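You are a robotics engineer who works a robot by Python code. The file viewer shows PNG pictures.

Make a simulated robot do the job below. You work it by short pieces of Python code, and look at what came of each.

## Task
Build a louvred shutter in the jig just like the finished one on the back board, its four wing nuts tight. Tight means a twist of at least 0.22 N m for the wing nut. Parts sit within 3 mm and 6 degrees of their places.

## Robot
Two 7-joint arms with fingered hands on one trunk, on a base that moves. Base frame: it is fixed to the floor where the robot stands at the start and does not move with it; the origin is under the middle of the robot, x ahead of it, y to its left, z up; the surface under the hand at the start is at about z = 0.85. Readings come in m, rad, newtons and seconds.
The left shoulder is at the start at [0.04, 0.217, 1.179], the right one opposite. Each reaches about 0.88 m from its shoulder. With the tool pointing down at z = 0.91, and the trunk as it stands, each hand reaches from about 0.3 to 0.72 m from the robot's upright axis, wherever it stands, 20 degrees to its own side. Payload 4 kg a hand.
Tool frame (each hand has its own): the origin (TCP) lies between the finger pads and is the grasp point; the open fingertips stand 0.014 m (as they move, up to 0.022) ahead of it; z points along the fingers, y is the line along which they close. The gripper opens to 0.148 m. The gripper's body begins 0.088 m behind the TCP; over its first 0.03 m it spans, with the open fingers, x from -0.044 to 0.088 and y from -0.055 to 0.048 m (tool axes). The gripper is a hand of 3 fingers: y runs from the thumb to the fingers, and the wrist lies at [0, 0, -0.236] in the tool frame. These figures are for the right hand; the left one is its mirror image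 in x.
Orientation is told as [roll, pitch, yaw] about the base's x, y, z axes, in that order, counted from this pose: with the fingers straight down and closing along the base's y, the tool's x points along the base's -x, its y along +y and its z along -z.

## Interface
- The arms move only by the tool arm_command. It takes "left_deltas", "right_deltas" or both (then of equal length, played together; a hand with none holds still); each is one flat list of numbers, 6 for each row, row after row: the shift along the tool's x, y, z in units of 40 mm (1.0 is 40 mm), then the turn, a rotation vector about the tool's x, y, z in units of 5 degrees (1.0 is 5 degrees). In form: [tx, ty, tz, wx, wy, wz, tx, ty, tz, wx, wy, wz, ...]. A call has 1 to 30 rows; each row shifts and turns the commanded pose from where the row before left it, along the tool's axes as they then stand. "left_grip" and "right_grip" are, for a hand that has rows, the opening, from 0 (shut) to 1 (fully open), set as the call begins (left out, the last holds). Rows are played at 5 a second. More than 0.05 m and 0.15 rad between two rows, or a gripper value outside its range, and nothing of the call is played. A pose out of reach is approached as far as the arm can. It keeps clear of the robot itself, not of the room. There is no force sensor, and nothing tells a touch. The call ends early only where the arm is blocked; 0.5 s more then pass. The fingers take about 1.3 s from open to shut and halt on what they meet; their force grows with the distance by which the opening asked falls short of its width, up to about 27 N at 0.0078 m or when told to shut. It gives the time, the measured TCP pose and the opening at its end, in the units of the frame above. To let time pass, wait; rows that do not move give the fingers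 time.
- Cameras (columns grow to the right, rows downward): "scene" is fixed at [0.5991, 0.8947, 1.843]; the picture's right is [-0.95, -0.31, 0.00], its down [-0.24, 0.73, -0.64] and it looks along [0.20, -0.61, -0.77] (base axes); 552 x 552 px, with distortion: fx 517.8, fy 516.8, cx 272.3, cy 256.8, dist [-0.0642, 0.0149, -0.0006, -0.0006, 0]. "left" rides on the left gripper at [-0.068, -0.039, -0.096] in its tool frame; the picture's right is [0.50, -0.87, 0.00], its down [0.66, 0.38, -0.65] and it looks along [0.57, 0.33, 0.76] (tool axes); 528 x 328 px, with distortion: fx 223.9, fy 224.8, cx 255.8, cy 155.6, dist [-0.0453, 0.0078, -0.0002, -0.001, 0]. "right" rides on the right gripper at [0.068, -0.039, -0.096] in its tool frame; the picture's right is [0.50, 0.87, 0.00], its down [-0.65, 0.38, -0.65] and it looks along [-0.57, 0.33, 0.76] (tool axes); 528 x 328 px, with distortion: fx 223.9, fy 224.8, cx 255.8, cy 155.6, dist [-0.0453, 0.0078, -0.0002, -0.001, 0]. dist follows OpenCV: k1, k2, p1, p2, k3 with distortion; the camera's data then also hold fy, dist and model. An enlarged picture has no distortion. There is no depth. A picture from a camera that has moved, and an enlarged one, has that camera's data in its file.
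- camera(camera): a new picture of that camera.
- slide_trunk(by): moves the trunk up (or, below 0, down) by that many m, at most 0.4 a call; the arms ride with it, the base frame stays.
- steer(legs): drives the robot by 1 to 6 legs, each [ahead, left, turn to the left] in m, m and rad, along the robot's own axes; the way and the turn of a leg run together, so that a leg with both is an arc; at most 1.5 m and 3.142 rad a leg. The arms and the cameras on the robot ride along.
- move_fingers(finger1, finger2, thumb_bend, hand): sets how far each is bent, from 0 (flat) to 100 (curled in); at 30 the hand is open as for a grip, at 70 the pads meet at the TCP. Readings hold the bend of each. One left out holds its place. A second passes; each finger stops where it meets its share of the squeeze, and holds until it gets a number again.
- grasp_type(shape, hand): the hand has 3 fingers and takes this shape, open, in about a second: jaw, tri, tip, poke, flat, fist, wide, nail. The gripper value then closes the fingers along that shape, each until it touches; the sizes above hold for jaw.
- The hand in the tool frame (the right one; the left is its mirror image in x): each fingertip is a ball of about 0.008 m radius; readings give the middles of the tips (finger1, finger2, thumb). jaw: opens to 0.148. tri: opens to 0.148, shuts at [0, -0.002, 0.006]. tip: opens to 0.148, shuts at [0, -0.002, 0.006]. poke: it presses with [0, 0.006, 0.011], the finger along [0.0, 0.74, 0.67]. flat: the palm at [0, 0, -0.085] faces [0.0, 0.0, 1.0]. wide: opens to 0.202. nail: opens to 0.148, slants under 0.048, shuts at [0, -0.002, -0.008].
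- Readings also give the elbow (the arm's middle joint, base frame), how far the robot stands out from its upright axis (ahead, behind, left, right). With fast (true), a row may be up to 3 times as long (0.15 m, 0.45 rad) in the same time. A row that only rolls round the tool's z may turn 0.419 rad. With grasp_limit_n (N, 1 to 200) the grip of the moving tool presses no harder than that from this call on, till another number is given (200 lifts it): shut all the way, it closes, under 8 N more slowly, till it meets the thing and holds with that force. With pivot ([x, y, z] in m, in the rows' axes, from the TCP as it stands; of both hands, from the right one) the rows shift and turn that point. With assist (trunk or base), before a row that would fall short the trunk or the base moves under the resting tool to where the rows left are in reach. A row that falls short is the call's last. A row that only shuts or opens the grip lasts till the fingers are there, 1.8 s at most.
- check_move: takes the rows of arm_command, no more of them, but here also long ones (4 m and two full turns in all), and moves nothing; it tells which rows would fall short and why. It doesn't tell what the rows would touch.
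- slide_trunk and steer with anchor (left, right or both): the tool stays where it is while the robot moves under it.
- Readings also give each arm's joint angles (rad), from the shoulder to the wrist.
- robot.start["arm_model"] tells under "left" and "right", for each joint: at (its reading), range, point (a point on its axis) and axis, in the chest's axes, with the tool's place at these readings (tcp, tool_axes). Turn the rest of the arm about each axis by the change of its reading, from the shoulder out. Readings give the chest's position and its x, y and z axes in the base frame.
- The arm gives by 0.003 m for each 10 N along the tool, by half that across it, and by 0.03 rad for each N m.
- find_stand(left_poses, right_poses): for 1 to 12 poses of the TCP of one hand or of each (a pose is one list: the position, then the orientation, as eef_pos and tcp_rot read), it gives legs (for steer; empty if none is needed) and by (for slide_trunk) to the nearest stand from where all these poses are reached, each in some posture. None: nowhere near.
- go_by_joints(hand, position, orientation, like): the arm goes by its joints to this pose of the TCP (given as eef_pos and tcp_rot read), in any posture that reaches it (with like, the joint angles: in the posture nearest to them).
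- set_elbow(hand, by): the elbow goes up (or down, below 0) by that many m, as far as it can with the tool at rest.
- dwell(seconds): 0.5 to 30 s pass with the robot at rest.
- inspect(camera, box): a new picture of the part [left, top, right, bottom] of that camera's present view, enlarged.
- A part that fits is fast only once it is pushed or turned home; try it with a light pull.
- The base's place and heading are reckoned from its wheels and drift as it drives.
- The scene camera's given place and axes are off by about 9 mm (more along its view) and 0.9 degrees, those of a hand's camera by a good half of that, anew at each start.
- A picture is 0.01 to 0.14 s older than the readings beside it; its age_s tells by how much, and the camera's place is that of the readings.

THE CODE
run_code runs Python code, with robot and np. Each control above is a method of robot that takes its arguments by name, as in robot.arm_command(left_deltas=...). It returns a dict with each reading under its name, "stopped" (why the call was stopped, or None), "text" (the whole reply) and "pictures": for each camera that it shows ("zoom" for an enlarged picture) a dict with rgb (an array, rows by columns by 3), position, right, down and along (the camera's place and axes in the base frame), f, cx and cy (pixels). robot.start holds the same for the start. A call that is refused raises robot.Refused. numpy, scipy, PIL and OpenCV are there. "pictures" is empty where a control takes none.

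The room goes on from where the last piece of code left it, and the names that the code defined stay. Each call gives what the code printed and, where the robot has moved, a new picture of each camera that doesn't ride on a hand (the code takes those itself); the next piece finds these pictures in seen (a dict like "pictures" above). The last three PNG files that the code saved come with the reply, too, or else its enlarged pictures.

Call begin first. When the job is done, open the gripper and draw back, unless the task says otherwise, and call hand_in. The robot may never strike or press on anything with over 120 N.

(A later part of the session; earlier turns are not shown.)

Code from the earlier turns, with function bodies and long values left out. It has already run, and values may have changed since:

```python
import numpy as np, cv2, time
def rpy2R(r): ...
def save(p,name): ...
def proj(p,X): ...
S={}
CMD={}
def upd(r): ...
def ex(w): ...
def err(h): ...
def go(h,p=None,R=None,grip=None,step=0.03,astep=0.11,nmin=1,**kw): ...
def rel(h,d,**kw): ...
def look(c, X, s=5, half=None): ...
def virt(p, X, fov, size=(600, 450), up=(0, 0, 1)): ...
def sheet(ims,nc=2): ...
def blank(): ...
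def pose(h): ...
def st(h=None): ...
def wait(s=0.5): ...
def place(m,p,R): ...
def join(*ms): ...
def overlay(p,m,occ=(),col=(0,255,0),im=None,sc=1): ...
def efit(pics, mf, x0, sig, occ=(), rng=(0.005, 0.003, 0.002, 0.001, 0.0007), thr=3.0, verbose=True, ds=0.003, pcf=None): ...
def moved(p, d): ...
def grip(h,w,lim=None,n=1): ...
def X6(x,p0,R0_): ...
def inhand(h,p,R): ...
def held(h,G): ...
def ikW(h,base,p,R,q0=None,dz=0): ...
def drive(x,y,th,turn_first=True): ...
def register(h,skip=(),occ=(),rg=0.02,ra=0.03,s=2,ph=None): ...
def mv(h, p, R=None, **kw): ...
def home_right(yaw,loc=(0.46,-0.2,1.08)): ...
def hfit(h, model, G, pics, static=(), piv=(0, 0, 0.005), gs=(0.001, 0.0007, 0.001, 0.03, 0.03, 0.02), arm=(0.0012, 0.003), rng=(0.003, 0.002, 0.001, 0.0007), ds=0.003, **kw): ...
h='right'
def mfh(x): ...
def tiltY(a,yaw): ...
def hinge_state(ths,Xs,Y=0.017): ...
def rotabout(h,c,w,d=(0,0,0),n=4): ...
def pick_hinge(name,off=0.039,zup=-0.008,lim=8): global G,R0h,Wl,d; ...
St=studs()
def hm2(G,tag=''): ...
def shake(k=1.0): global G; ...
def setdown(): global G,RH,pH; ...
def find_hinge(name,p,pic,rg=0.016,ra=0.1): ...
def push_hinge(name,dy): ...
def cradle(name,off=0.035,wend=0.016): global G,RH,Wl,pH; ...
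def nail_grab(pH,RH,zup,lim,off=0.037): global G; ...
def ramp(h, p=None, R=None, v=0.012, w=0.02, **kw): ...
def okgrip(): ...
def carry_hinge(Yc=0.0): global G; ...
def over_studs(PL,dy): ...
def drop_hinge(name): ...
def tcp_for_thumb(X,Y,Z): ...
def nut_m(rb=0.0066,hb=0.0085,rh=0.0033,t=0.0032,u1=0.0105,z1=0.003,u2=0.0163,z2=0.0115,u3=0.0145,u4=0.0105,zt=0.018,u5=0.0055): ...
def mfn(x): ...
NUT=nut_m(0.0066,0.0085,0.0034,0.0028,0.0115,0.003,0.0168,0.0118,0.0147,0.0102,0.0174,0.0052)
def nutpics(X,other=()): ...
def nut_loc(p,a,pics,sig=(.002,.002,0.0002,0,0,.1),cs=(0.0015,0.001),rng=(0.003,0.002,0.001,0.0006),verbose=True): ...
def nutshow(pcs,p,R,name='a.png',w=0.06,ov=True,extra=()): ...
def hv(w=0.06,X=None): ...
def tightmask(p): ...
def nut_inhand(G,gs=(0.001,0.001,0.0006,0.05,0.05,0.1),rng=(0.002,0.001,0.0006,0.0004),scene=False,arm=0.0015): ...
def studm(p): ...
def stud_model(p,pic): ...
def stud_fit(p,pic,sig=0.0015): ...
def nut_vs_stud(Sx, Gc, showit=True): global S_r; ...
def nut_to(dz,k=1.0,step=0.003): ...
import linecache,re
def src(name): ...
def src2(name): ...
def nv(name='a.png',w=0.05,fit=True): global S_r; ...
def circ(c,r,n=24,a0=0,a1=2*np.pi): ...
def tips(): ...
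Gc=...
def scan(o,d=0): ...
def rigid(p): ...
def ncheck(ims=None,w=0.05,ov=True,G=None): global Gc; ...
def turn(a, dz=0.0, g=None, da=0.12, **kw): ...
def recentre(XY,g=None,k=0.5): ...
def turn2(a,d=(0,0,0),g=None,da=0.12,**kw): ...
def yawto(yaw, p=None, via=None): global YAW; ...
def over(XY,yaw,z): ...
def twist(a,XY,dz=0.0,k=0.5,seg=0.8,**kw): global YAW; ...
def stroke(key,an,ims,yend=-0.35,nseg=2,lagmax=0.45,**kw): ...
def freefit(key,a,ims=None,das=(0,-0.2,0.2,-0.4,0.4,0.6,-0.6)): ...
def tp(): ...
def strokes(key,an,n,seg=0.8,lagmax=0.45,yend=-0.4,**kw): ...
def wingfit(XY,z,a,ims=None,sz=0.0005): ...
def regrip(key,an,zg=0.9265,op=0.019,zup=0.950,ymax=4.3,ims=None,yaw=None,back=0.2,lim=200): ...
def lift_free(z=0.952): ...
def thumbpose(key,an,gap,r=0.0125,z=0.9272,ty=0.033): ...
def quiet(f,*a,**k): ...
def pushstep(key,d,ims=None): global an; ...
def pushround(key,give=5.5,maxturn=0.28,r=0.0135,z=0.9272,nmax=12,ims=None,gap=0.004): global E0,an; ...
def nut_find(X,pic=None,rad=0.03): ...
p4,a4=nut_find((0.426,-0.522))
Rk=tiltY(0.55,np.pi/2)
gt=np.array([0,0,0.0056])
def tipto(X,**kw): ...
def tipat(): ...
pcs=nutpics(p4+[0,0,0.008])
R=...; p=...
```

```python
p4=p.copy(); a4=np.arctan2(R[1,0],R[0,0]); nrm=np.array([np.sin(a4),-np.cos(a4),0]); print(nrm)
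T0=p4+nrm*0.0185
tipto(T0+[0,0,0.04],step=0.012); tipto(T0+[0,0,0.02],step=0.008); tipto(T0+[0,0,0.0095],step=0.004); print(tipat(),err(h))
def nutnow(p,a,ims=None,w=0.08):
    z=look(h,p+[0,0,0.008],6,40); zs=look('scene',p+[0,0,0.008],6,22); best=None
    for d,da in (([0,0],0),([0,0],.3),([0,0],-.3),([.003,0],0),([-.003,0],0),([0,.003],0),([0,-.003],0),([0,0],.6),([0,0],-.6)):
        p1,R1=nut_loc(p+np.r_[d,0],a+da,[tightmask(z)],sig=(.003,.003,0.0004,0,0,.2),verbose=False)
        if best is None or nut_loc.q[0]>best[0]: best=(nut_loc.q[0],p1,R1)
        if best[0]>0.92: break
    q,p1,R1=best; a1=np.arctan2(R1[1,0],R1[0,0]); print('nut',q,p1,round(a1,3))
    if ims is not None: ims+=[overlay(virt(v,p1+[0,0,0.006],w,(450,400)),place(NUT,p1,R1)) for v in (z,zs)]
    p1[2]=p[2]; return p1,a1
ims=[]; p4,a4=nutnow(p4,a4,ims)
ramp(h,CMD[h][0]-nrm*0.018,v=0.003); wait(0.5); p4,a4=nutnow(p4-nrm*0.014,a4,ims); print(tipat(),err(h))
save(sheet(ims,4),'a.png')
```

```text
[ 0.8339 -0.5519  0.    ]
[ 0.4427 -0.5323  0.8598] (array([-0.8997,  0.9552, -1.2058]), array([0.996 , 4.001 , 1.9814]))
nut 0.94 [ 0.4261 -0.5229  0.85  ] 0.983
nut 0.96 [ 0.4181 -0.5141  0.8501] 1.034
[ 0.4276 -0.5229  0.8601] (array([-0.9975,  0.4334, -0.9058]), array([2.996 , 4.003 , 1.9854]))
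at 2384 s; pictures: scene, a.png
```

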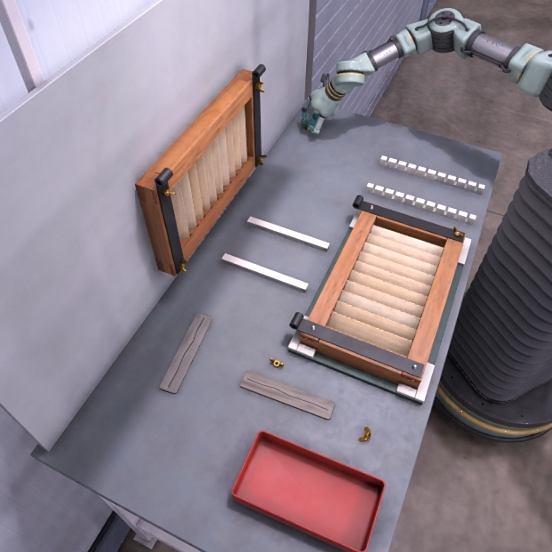

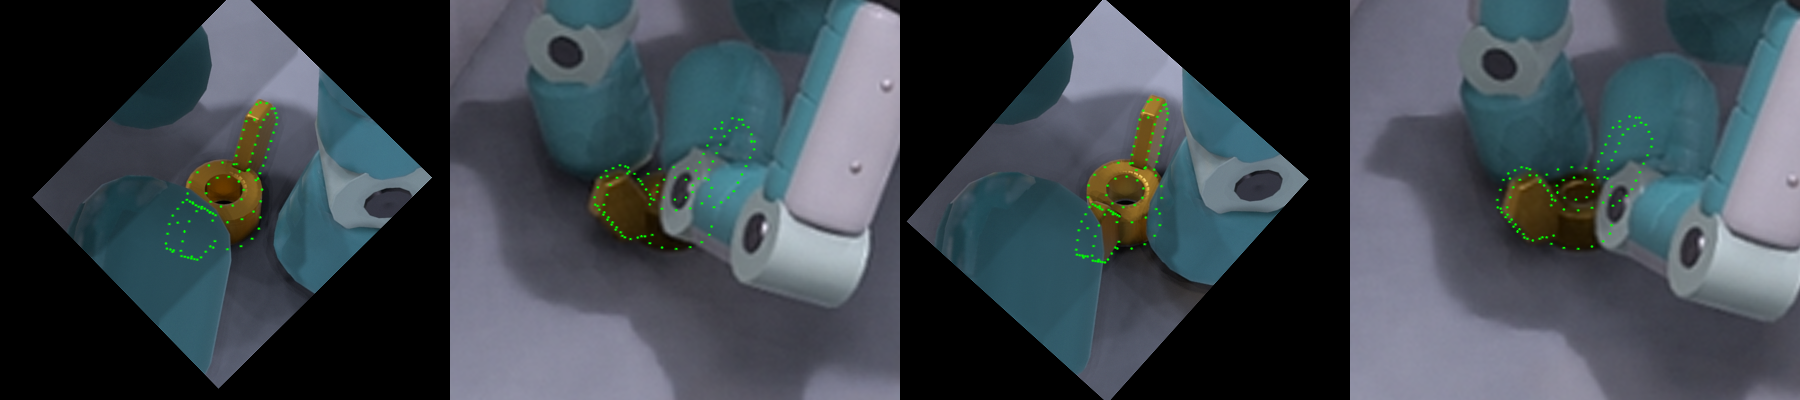

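```python
ims=[]
for i in range(6):
    if p4[0]<0.372: break
    nd=a4+np.pi/2; ud=np.clip(np.pi,nd-0.45,nd+0.45); u=np.array([np.cos(ud),np.sin(ud),0])
    T=p4-u*0.016+[0,0,0.0095]; tipto(T,step=0.003)
    ramp(h,CMD[h][0]+u*0.014,v=0.003); wait(0.5); i2=[]; p4,a4=nutnow(p4+u*0.011,a4,i2); ims.append(i2[0]); print('   tip',tipat(),'dir',round(ud,2))
save(sheet(ims,3),'a.png')
```

```text
nut 0.96 [ 0.4069 -0.5118  0.85  ] 0.993
   tip [ 0.421  -0.5137  0.8603] dir 3.05
nut 0.96 [ 0.3952 -0.5094  0.85  ] 0.922
   tip [ 0.4069 -0.5124  0.8592] dir 3.01
nut 0.95 [ 0.3848 -0.5069  0.85  ] 0.851
   tip [ 0.3965 -0.5097  0.8573] dir 2.94
nut 0.93 [ 0.3759 -0.5039  0.85  ] 0.825
   tip [ 0.3873 -0.5076  0.8617] dir 2.87
nut 0.94 [ 0.3665 -0.5006  0.85  ] 0.831
   tip [ 0.3793 -0.5051  0.8588] dir 2.85
at 2401 s; pictures: scene, a.png
```

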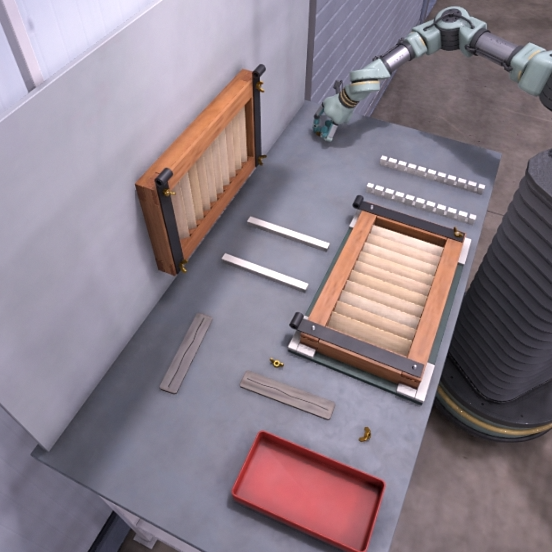

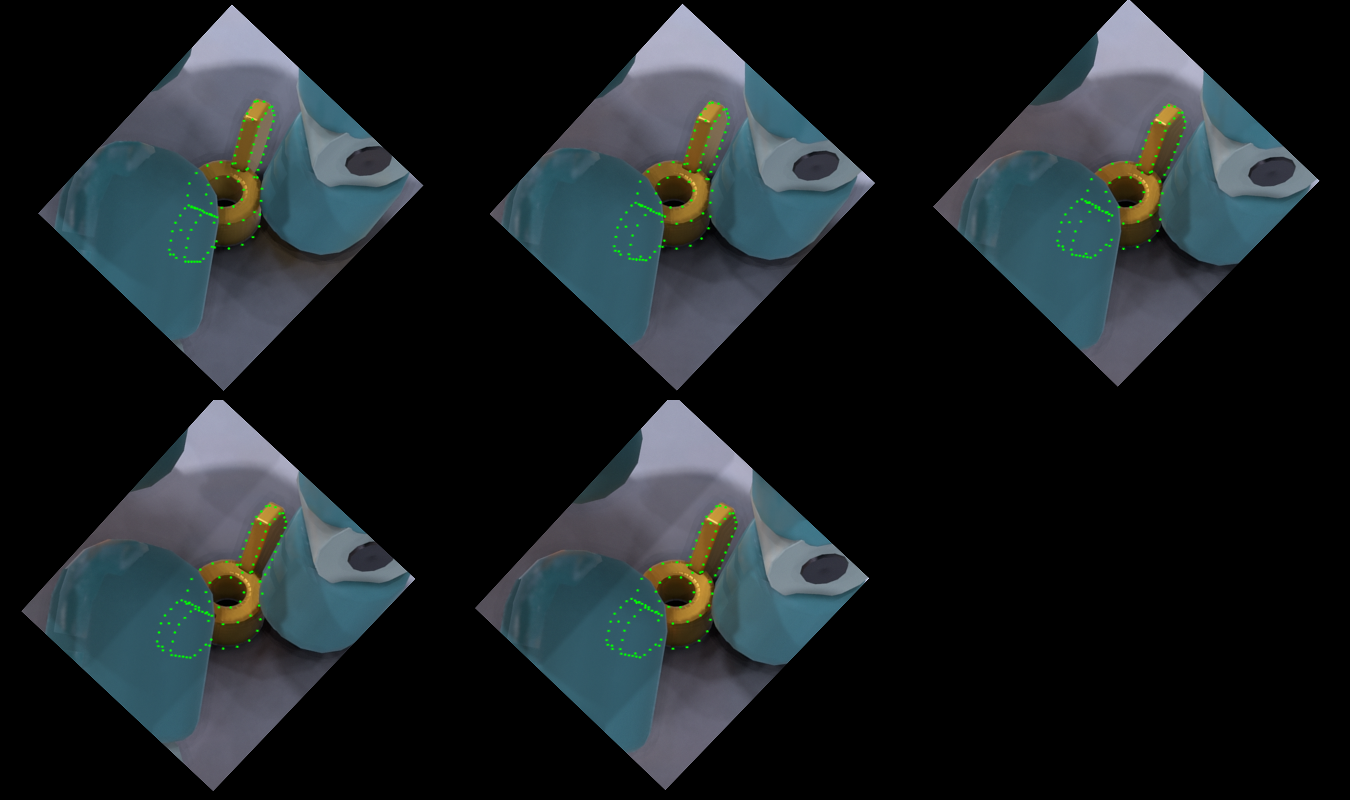

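```python
rel(h,[0.004,-0.001,0]); rel(h,[0,0,0.05],step=0.012)
go(h,[0.33,-0.5,0.93],rpy2R([0,0,a4]),step=0.02); YAW=a4
upd(robot.grasp_type(shape='nail',hand=h)); grip(h,0.032,lim=10); st(h)
ks=sorted([k for k in linecache.cache if k.startswith('code')],key=lambda s:int(re.sub(r'\D','',s)))
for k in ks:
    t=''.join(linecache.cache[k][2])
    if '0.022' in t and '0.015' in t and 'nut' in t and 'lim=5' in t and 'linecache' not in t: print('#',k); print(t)
blank()
```

```text
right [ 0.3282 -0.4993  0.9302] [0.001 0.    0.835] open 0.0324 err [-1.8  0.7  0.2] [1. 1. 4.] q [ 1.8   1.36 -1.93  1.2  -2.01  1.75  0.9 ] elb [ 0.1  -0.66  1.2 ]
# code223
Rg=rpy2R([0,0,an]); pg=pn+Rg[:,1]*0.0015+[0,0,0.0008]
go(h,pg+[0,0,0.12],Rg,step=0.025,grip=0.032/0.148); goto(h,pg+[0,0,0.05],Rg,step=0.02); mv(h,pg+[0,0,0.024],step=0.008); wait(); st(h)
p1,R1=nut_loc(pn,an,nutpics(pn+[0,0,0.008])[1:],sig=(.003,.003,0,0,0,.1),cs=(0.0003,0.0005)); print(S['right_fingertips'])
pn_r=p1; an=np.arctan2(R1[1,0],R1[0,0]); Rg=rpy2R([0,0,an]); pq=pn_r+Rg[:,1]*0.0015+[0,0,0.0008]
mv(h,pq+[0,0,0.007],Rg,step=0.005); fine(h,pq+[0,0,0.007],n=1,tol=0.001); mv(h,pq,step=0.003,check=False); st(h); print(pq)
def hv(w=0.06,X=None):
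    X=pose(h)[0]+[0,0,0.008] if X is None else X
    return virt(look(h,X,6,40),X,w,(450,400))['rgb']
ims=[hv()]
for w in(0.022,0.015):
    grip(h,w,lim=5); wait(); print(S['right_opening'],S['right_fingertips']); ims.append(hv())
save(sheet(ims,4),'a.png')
at 2409 s; pictures: scene, z.png
```

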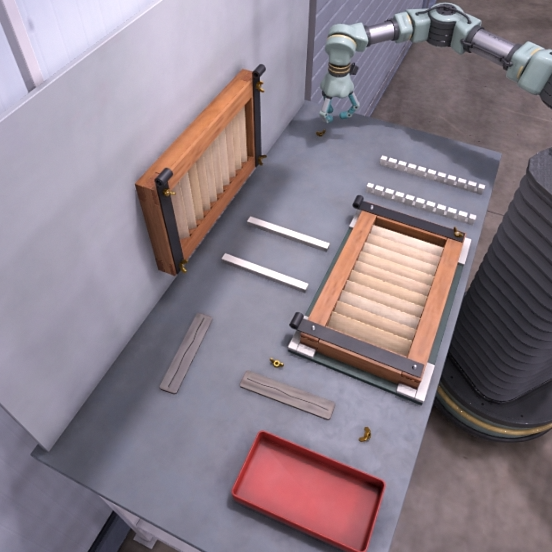

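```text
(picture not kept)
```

```python
def nut_down(pn,an):
    global YAW
    Rg=rpy2R([0,0,an]); pg=pn+Rg[:,1]*0.0015+[0,0,0.0008]
    mv(h,pg+[0,0,0.05],Rg,step=0.02); mv(h,pg+[0,0,0.026],step=0.008); wait()
    p1,a1=nutnow(pn,an); a1=an+(a1-an+np.pi/2)%np.pi-np.pi/2; Rg=rpy2R([0,0,a1]); pq=p1+Rg[:,1]*0.0015+[0,0,0.0008]; YAW=a1
    mv(h,pq+[0,0,0.008],Rg,step=0.005); p2,a2=nutnow(p1,a1); pq=(p1+p2)/2+Rg[:,1]*0.0015+[0,0,0.0008]
    d=pq-pose(h)[0]; d[:2]*=0.7; mv(h,pose(h)[0]+d,step=0.003,check=False); st(h); print(pq)
    return p2,a1
p4,a4=nut_down(p4,a4); ims=[hv()]
for w in(0.022,0.015):
    grip(h,w,lim=5); wait(); print(S['right_opening']); tp(); ims.append(hv())
save(sheet(ims,4),'a.png')
```

```text
nut 0.95 [ 0.366 -0.501  0.85 ] 0.837
nut 0.97 [ 0.3659 -0.5013  0.8501] 0.84
right [ 0.365  -0.501   0.8512] [ 0.001 -0.005  0.835] open 0.0324 err [-1.7 -0.3 -0.8] [ 6.  2. -3.] q [ 1.54  1.2  -1.96  0.87 -1.73  1.48  0.8 ] elb [ 0.11 -0.61  1.17]
[ 0.3648 -0.5001  0.8508]
0.0216
     tips [[16.3, 8.7, -8.9], [-15.6, 9.2, -7.9], [0.3, -19.4, -7.5]] z 0.8512
0.0137
     tips [[11.1, 7.1, -9.7], [-11.6, 7.4, -7.9], [-0.4, -15.2, -8.3]] z 0.8516
at 2418 s; pictures: scene, a.png
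```

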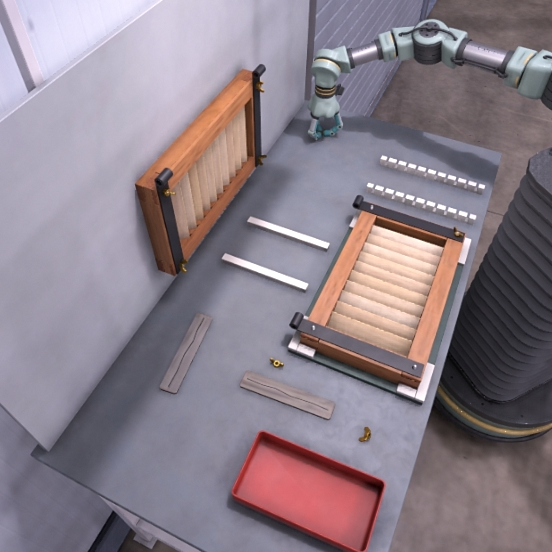

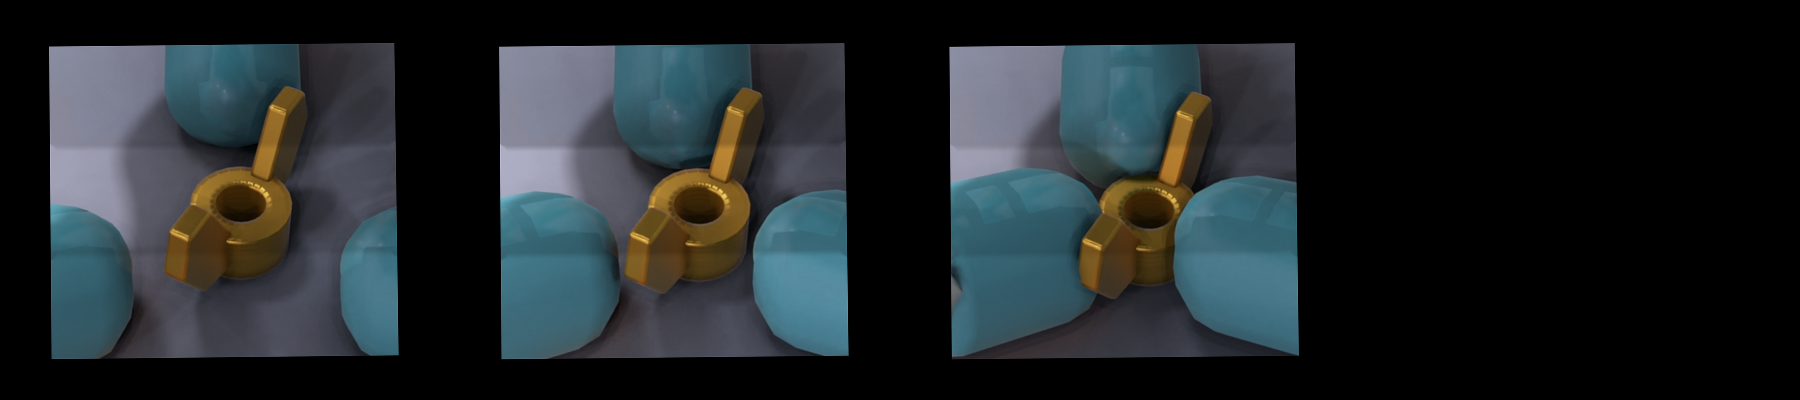

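```python
grip(h,0,lim=5); wait(); print(S['right_opening']); tp()
ramp(h,CMD[h][0]+[0,0,0.03],v=0.005); wait()
Gn0=(np.array([0,-0.0025,0.0003]),np.diag([-1.,1,-1])); print(Gc[1].round(2))
ims=[]; ncheck(ims,G=Gn0); save(sheet(ims,2),'a.png')
```

```text
0.013
     tips [[10.7, 8.2, -10.3], [-10.8, 7.5, -9.3], [0.4, -14.2, -8.8]] z 0.8514
[[-1.    0.04  0.04]
 [ 0.04  1.    0.05]
 [-0.04  0.05 -1.  ]]
q 0.98 G [ 2.1 -2.4  0.5] [  1. -34.] wing -0.01 nut [ 365.7 -504.5  882. ] err [-1.5 -0.7  0.5] [ 6.  2. -3.] 0.0117
at 2422 s; pictures: scene, a.png
```

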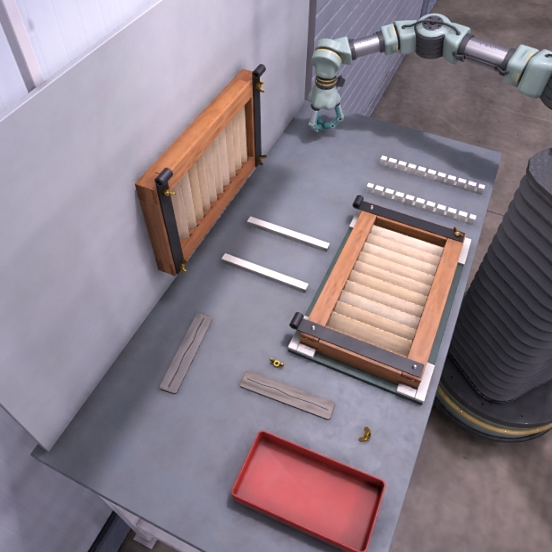

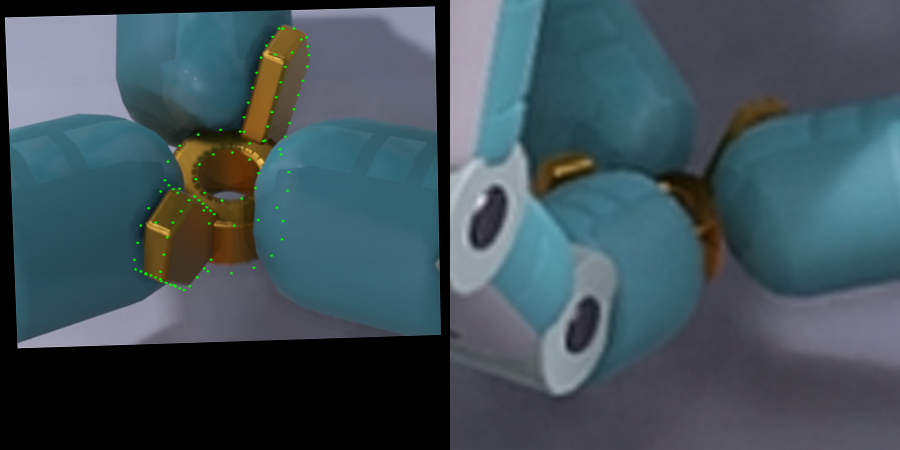

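```python
ramp(h,CMD[h][0]+[0,0,0.09],v=0.012)
YAW=0.66; Rg=rpy2R([0,0,YAW]); key='BR'
ramp(h,St[key]+[0,0,0.05]-Rg@Gc[0],Rg,v=0.02); ramp(h,CMD[h][0]+St[key]+[0,0,0.018]-held(h,Gc)[0],v=0.006); wait(); st(h)
def ncheck(ims=None,w=0.05,ov=True,G=None,stud=None):
    global Gc
    G=Gc if G is None else G
    X=held(h,G)[0]; z=rigid(look(h,[X+[0,0,0.005]]+([] if stud is None else [stud]),6,34)); pt,Rt=pose(h)
    pics=[tightmask(dict(z))]; res=[]
    for d in ([0,0,0],[0,0.001,0],[0,-0.001,0],[0.0013,0,0],[-0.0013,0,0],[-0.0026,0,0]):
        G0=(G[0]+d,G[1])
        hfit(h,NUT,G0,pics,(),G0[0]+G0[1]@[0,0,0.008],(0.001,0.001,0.0006,0.05,0.05,0.1),arm=(1e-5,1e-5),rng=(0.0015,0.001,0.0005,0.00025),ds=0.0007)
        res.append((hfit.own[0][1]/max(hfit.own[0][0],1),hfit.own[0][1],hfit.Gcam))
    print([(round(r[0],2),r[1],(r[2][0]*1e3).round(1).tolist()) for r in res])
    q,n,g=max(res,key=lambda r:r[1]*r[0])
    if q>0.6: Gc=g
    p,R=held(h,g)
    print('q %.2f'%q,'G',(g[0]*1e3).round(1),(g[1][:2,2]*1e3).round(0),'wing %.2f'%np.arctan(g[1][1,0]/g[1][0,0]),'nut',(p*1e3).round(1),'axis',(R[:2,2]*1e3).round(0),'err',err(h)[0].round(1),S['right_opening'])
    m=place(NUT,p,R); sh=None
    if stud is not None:
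        sh,qh=max([stud_fit(stud+np.r_[d,0],z) for d in ([0,0],[.0015,0],[-.0015,0],[0,.0015],[0,-.0015])],key=lambda o:o[1][1]); print('  stud',(sh*1e3).round(1),qh,'nut-stud',((p-sh)*1e3).round(1)); m=join(m,stud_model(sh,z))
    if ims is not None:
        v=virt(z,p,w,(500,550)); ims+=[overlay(v,m) if ov else v['rgb'],virt(look('scene',p+[0,0,0.003],6,22),p,w,(500,550))['rgb']]
    return sh
ims=[]; sh=ncheck(ims,stud=St[key],w=0.06); save(sheet(ims,2),'a.png')
```

```text
right [ 0.1114 -0.196   0.9366] [0.006 0.    0.661] open 0.0123 err [-1.9 -1.3 -0.5] [5. 4. 1.] q [ 1.74  0.85 -1.83  1.72 -2.    1.7   2.12] elb [ 0.12 -0.47  1.21]
[(0.85, 177, [2.1, -2.6, 0.6]), (0.6, 116, [2.3, -1.8, 0.6]), (0.85, 175, [2.2, -2.9, 0.5]), (0.73, 139, [2.5, -2.7, 0.3]), (0.85, 176, [1.5, -2.6, 0.8]), (0.67, 144, [0.9, -2.4, 0.9])]
q 0.85 G [ 2.1 -2.6  0.6] [  1. -73.] wing -0.04 nut [ 111.4 -199.4  936. ] axis [ 48. -63.] err [-1.9 -1.3 -0.5] 0.0123
  stud [ 111.7 -199.2  918.9] (18, 16) nut-stud [-0.3 -0.2 17.1]
at 2434 s; pictures: scene, a.png
```

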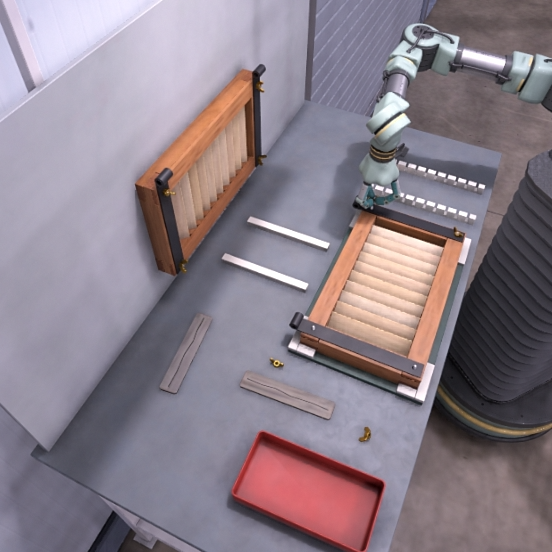

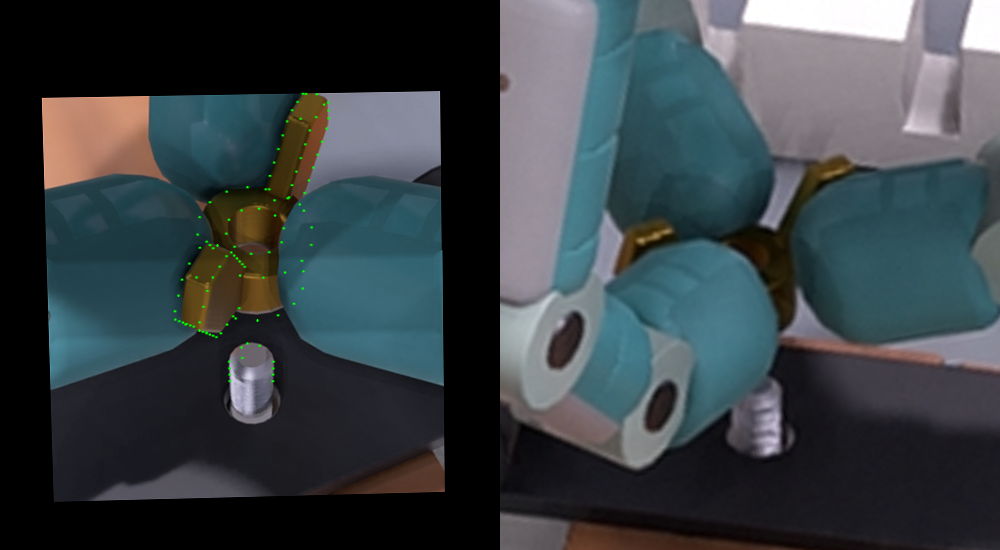

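```python
def infit(G,z,verbose=True):
    pics=[tightmask(dict(z))]; res=[]
    for d in ([0,0,0],[-0.0013,0,0],[0.0013,0,0],[-0.001,0,0.001]):
        for ty in (0,0.1,-0.1):
            piv=G[0]+G[1]@[0,0,0.008]; Q=ex([0,ty,0]); G0=(piv+Q@(G[0]-piv)+d,Q@G[1])
            hfit(h,NUT,G0,pics,(),piv+d,(0.001,0.001,0.001,0.06,0.06,0.1),arm=(1e-5,1e-5),rng=(0.0015,0.001,0.0005,0.00025),ds=0.0007)
            res.append((hfit.own[0][1]/max(hfit.own[0][0],1),hfit.own[0][1],hfit.Gcam))
    res.sort(key=lambda r:-r[0]*r[1])
    if verbose:
        for r in res[:4]: print('   ',round(r[0],2),r[1],(r[2][0]*1e3).round(1),(r[2][1][:2,2]*1e3).round(0))
    return res[0]
def ncheck(ims=None,w=0.05,ov=True,G=None,stud=None,verbose=False):
    global Gc
    G=Gc if G is None else G
    X=held(h,G)[0]; z=rigid(look(h,[X+[0,0,0.008]]+([] if stud is None else [stud]),6,38)); pt,Rt=pose(h)
    q,n,g=infit(G,z,verbose)
    if q>0.6: Gc=g
    p,R=held(h,g)
    print('q %.2f'%q,'G',(g[0]*1e3).round(1),(g[1][:2,2]*1e3).round(0),'wing %.2f'%np.arctan(g[1][1,0]/g[1][0,0]),'nut',(p*1e3).round(1),'axis',(R[:2,2]*1e3).round(0),'err',err(h)[0].round(1),S['right_opening'])
    m=place(NUT,p,R); sh=None
    if stud is not None:
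        sh,qh=max([stud_fit(stud+np.r_[d,0],z) for d in ([0,0],[.0015,0],[-.0015,0],[0,.0015],[0,-.0015])],key=lambda o:o[1][1]); print('  stud',(sh*1e3).round(1),qh,'nut-stud',((p-sh)*1e3).round(1)); m=join(m,stud_model(sh,z))
    if ims is not None:
        v=virt(z,p+[0,0,0.003],w,(500,550)); ims+=[overlay(v,m) if ov else v['rgb'],virt(look('scene',p+[0,0,0.003],6,22),p+[0,0,0.003],w,(500,550))['rgb']]
    return sh
ims=[]; sh=ncheck(ims,stud=St[key],w=0.045,verbose=True); save(sheet(ims,2),'a.png')
```

```text
0.89 191 [ 1.8 -2.7  0.6] [ 18. -82.]
    0.87 190 [ 2.3 -2.8  0.2] [  6. -82.]
    0.88 188 [ 2.6 -2.9  0.1] [ -7. -83.]
    0.86 190 [ 1.4 -2.4  1.1] [ 14. -82.]
q 0.89 G [ 1.8 -2.7  0.6] [ 18. -82.] wing -0.05 nut [ 111.6 -199.3  936. ] axis [ 40. -80.] err [-1.9 -1.3 -0.5] 0.0123
  stud [ 111.8 -198.9  918.9] (18, 16) nut-stud [-0.2 -0.4 17.1]
at 2434 s; pictures: a.png
```

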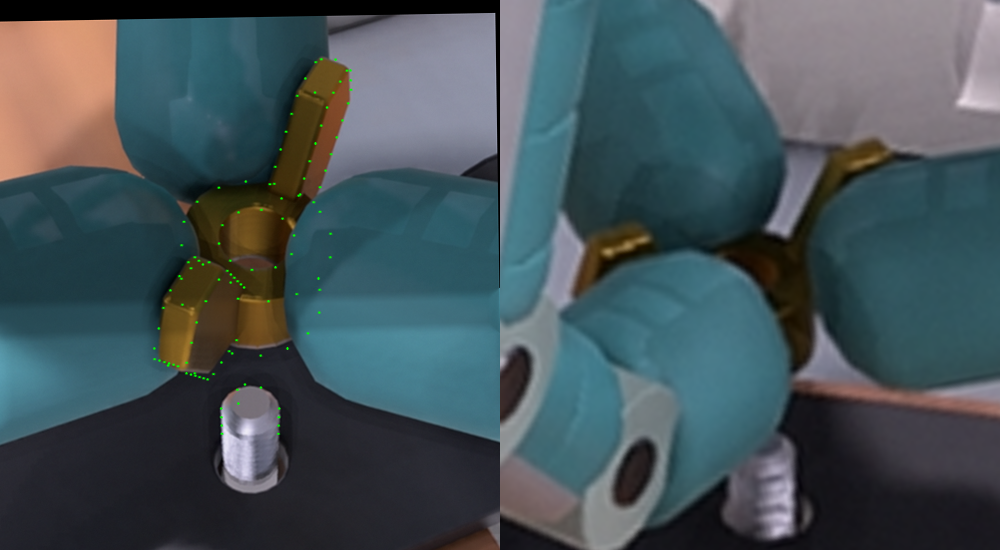

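```python
def nutstud(key,ims=None,w=0.05):
    # nut pose in the scene frame; the hand camera is tied to it by the stud
    global Gc
    X=held(h,Gc)[0]; z=rigid(look(h,[X+[0,0,0.008],St[key]],6,38)); zs=look('scene',X+[0,0,0.002],6,22)
    sh,qh=max([stud_fit(St[key]+np.r_[d,0],z) for d in ([0,0],[.0015,0],[-.0015,0],[0,.0015],[0,-.0015])],key=lambda o:o[1][1])
    off=sh-St[key]; zs2=moved(zs,np.r_[off,0,0,0]); p0,R0_=held(h,Gc); ray=(p0-z['position'])/np.linalg.norm(p0-z['position']); res=[]
    pics=[tightmask(dict(zs2)),tightmask(dict(z))]
    for t in (-0.0015,0,0.0015,0.003):
        x=efit(pics,lambda x:place(NUT,*X6(x,p0+ray*t,R0_)),np.zeros(6),np.array([.0012]*3+[.04,.04,.05]),rng=(0.0015,0.001,0.0005,0.0003),ds=0.0007,verbose=False)
        res.append((efit.info[0][1]+efit.info[1][1],efit.info,X6(x,p0+ray*t,R0_)))
    for r in res: print('   ',r[:2],(inhand(h,*r[2])[0]*1e3).round(1),(r[2][1][:2,2]*1e3).round(0))
    p,R=max(res,key=lambda r:r[0])[2]; Gc=inhand(h,p,R)
    print('stud',(sh*1e3).round(1),qh,'nut-stud',((p-sh)*1e3).round(1),'axis',(R[:2,2]*1e3).round(0))
    if ims is not None:
        for q in (z,zs2): ims.append(overlay(virt(q,p+[0,0,0.001],w,(550,600)),join(place(NUT,p,R),stud_model(sh,q))))
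    return sh
ims=[]; sh=nutstud(key,ims); save(sheet(ims,2),'a.png')
```

```text
(252, [(115, 56), (213, 196)]) [ 2.8 -3.  -0.6] [ 54. -79.]
    (275, [(155, 72), (221, 203)]) [ 1.3 -2.4  1.3] [ 37. -80.]
    (285, [(178, 87), (223, 198)]) [ 0.6 -2.   2.1] [ 37. -85.]
    (343, [(182, 131), (241, 212)]) [-0.8 -1.7  3.4] [ 13. -94.]
stud [ 111.8 -198.9  918.9] (18, 16) nut-stud [ 1.2  2.  14.3] axis [ 13. -94.]
at 2434 s; pictures: a.png
```

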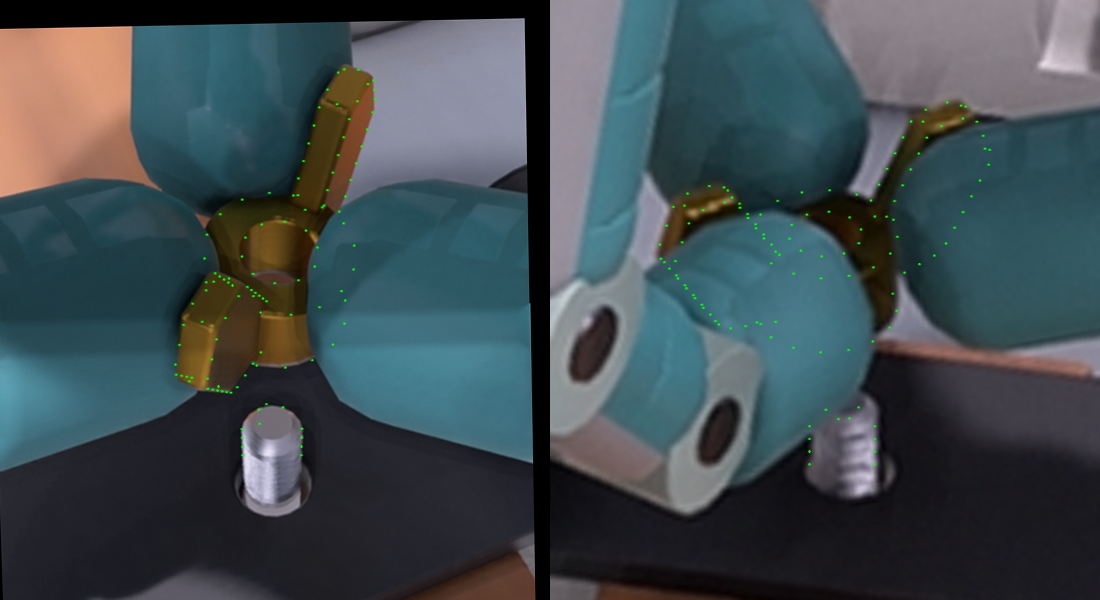

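```python
S_r=sh.copy()
p,R=held(h,Gc); w=np.cross(R[:,2],[0,0,1.0])*0.75; rotabout(h,p,w,n=5)
nut_to(0.009,0.7); nut_to(0.006,0.5); wait()
ims=[]; sh=nutstud(key,ims); save(sheet(ims,2),'a.png')
```

```text
nut-stud mm [ 0.3  2.  10.8] err z 0.2
  nut-stud mm [-1.7  0.1  6.8] err z 1.0
    (349, [(202, 136), (240, 213)]) [-0.9 -1.6  3.3] [ -2. -35.]
    (341, [(199, 130), (248, 211)]) [-0.9 -1.5  3.4] [ -2. -32.]
    (352, [(197, 136), (242, 216)]) [-0.9 -1.5  3.5] [  4. -27.]
    (301, [(166, 108), (243, 193)]) [-1.7 -1.   4.9] [ 19. -16.]
stud [ 109.8 -199.   918.9] (18, 14) nut-stud [-0.   0.6  6.5] axis [  4. -27.]
at 2437 s; pictures: scene, a.png
```

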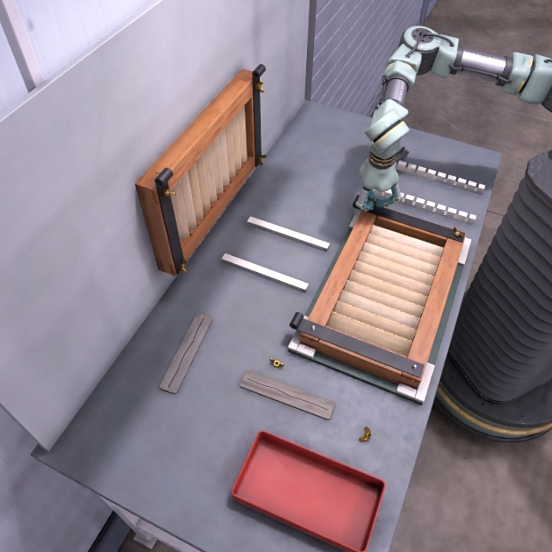

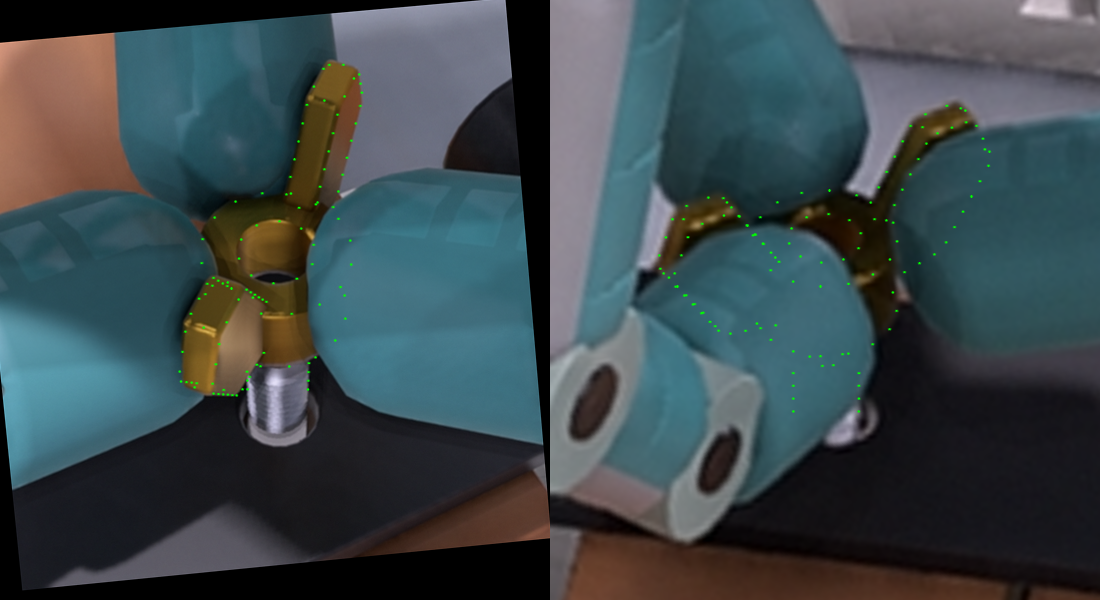

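```python
def holecheck(key,ims,w=0.04,r=0.0038):
    p,R=held(h,Gc); z=rigid(look(h,[p+[0,0,0.004],St[key]-[0,0,0.009]],6,26)); v=virt(z,np.r_[p[:2],0.914],w,(600,600))
    d=z['position']-p; a=np.arctan2(d[1],d[0])
    ims.append(overlay(v,(circ(np.r_[p[:2],0.9097],r,24,a-2.0,a+2.0),[]))); print('nut',(p*1e3).round(1),err(h)[0].round(1),S['right_opening'])
ims=[]; holecheck(key,ims)
rel(h,[0,0,-0.004],step=0.002); wait(); holecheck(key,ims)
save(sheet(ims,2),'a.png')
```

```text
Traceback (most recent call last):
  File "code277", line 5, in <module>
    ims=[]; holecheck(key,ims)
            ~~~~~~~~~^^^^^^^^^
  File "code277", line 4, in holecheck
    ims.append(overlay(v,(circ(np.r_[p[:2],0.9097],r,24,a-2.0,a+2.0),[]))); print('nut',(p*1e3).round(1),err(h)[0].round(1),S['right_opening'])
               ~~~~~~~^^^^^^^^^^^^^^^^^^^^^^^^^^^^^^^^^^^^^^^^^^^^^^^^^^^
IndexError: arrays used as indices must be of integer (or boolean) type
at 2437 s; pictures: 8043_zoom.png, 8044_zoom.png
```

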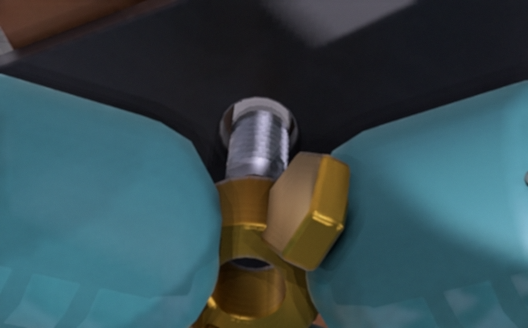

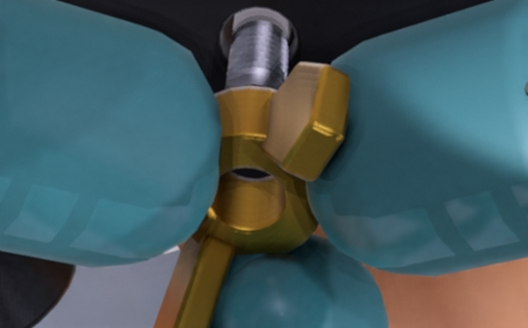

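```python
def dots(v,P,col=(0,255,0)):
    im=v['rgb'].copy() if isinstance(v,dict) else None
    for u in proj(v,np.asarray(P).reshape(-1,3)): cv2.circle(im,(int(round(u[0])),int(round(u[1]))),1,col,-1)
    return im
def holecheck(key,ims,w=0.04,r=0.0038):
    p,R=held(h,Gc); z=rigid(look(h,[p+[0,0,0.004],St[key]-[0,0,0.009]],6,26)); v=virt(z,np.r_[p[:2],0.916],w,(600,600))
    d=z['position']-p; a=np.arctan2(d[1],d[0])
    ims.append(dots(v,circ(np.r_[p[:2],0.9097],r,24,a-2.0,a+2.0)[:,0])); print('nut',(p*1e3).round(1),err(h)[0].round(1),S['right_opening'])
ims=[]; holecheck(key,ims)
rel(h,[0,0,-0.004],step=0.002); wait(); holecheck(key,ims)
save(sheet(ims,2),'a.png')
```

```text
nut [ 109.8 -198.4  925.4] [-4.  -0.7  0.8] 0.0123
nut [ 111.9 -197.9  919.2] [-1.8 -0.2 -1.4] 0.0123
at 2438 s; pictures: scene, a.png
```

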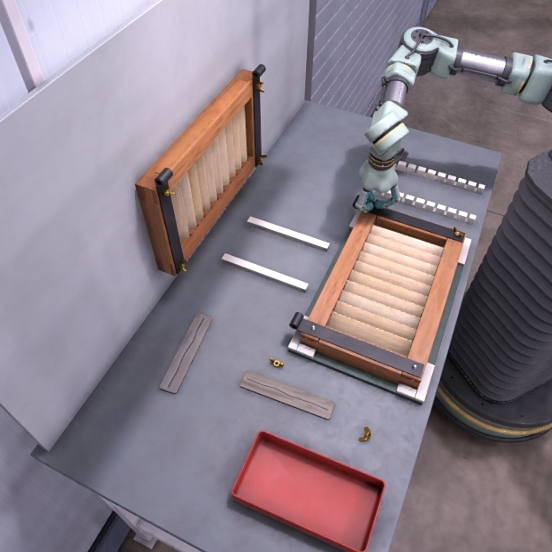

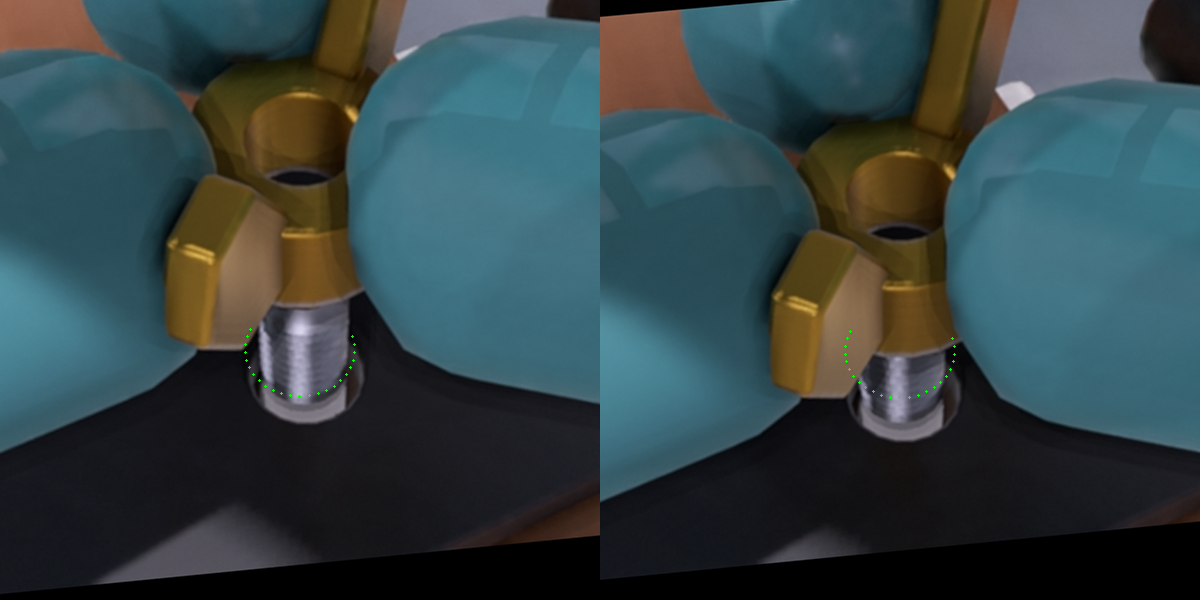

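```python
rel(h,[0,0,0.010],step=0.003); wait()
ims=[]; sh=nutstud(key,ims); D1=held(h,Gc)[0]-sh; save(sheet(ims,2),'a.png')
```

```text
(297, [(193, 90), (224, 207)]) [-0.  -2.3  2.4] [ -9. -13.]
    (336, [(190, 127), (229, 209)]) [-1.6 -1.8  3.9] [-32. -18.]
    (338, [(189, 128), (230, 210)]) [-1.6 -1.8  4. ] [-31. -19.]
    (274, [(166, 76), (234, 198)]) [-2.6 -1.3  5.2] [-28. -25.]
stud [ 110.9 -197.9  918.9] (18, 18) nut-stud [ 1.1  0.2 11.2] axis [-31. -19.]
at 2440 s; pictures: scene, a.png
```

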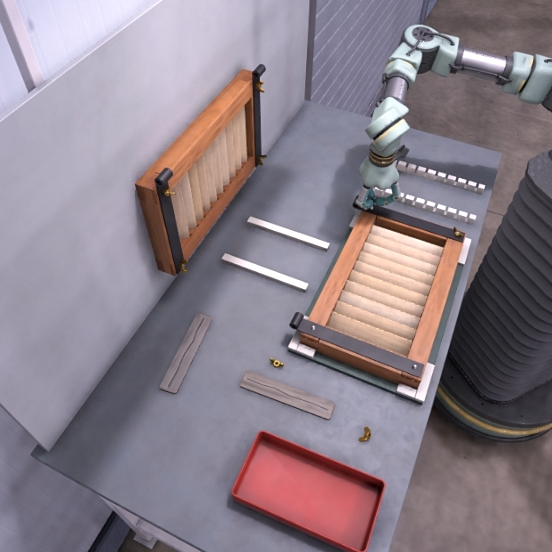

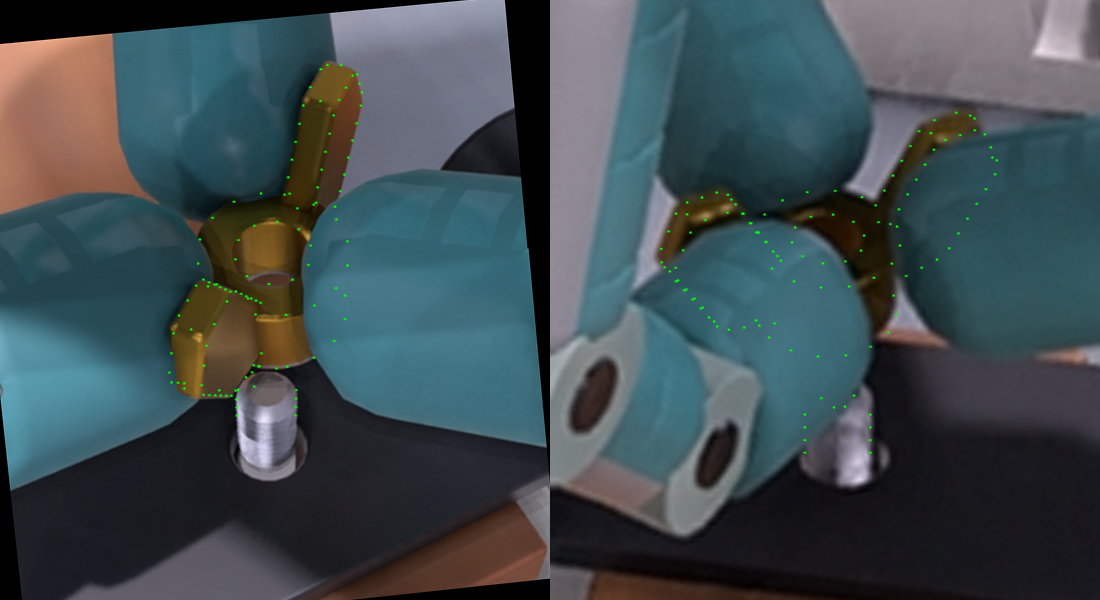

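```python
def two(X,w=0.05):
    return [virt(look(h,X+[0,0,0.005],6,34),X,w,(450,450))['rgb'],virt(look('scene',X+[0,0,0.003],6,22),X,w,(450,450))['rgb']]
rel(h,[-0.001,-0.0003,-0.004],step=0.002); rel(h,[0,0,-0.006],step=0.002); wait()
X=St[key].copy(); ims=two(X)
for d in (0.002,0.002,0.002):
    rel(h,[0,0,-d],step=0.001); wait(); ims+=two(X); print(err(h)[0].round(1),S['right_opening']); tp()
save(sheet(ims[0::2]+ims[1::2],4),'a.png')
```

```text
[-1.7 -0.7  0.4] 0.0121
     tips [[11.5, 5.8, -9.0], [-11.2, 6.0, -9.4], [0.4, -14.2, -8.8]] z 0.9224
[-2.1 -0.7 -0.4] 0.0121
     tips [[11.5, 5.8, -9.0], [-11.2, 6.0, -9.4], [0.4, -14.2, -8.8]] z 0.9196
[-2.2 -1.  -0.9] 0.0121
     tips [[11.5, 5.8, -9.0], [-11.2, 6.0, -9.4], [0.4, -14.2, -8.8]] z 0.9171
at 2446 s; pictures: scene, a.png
```

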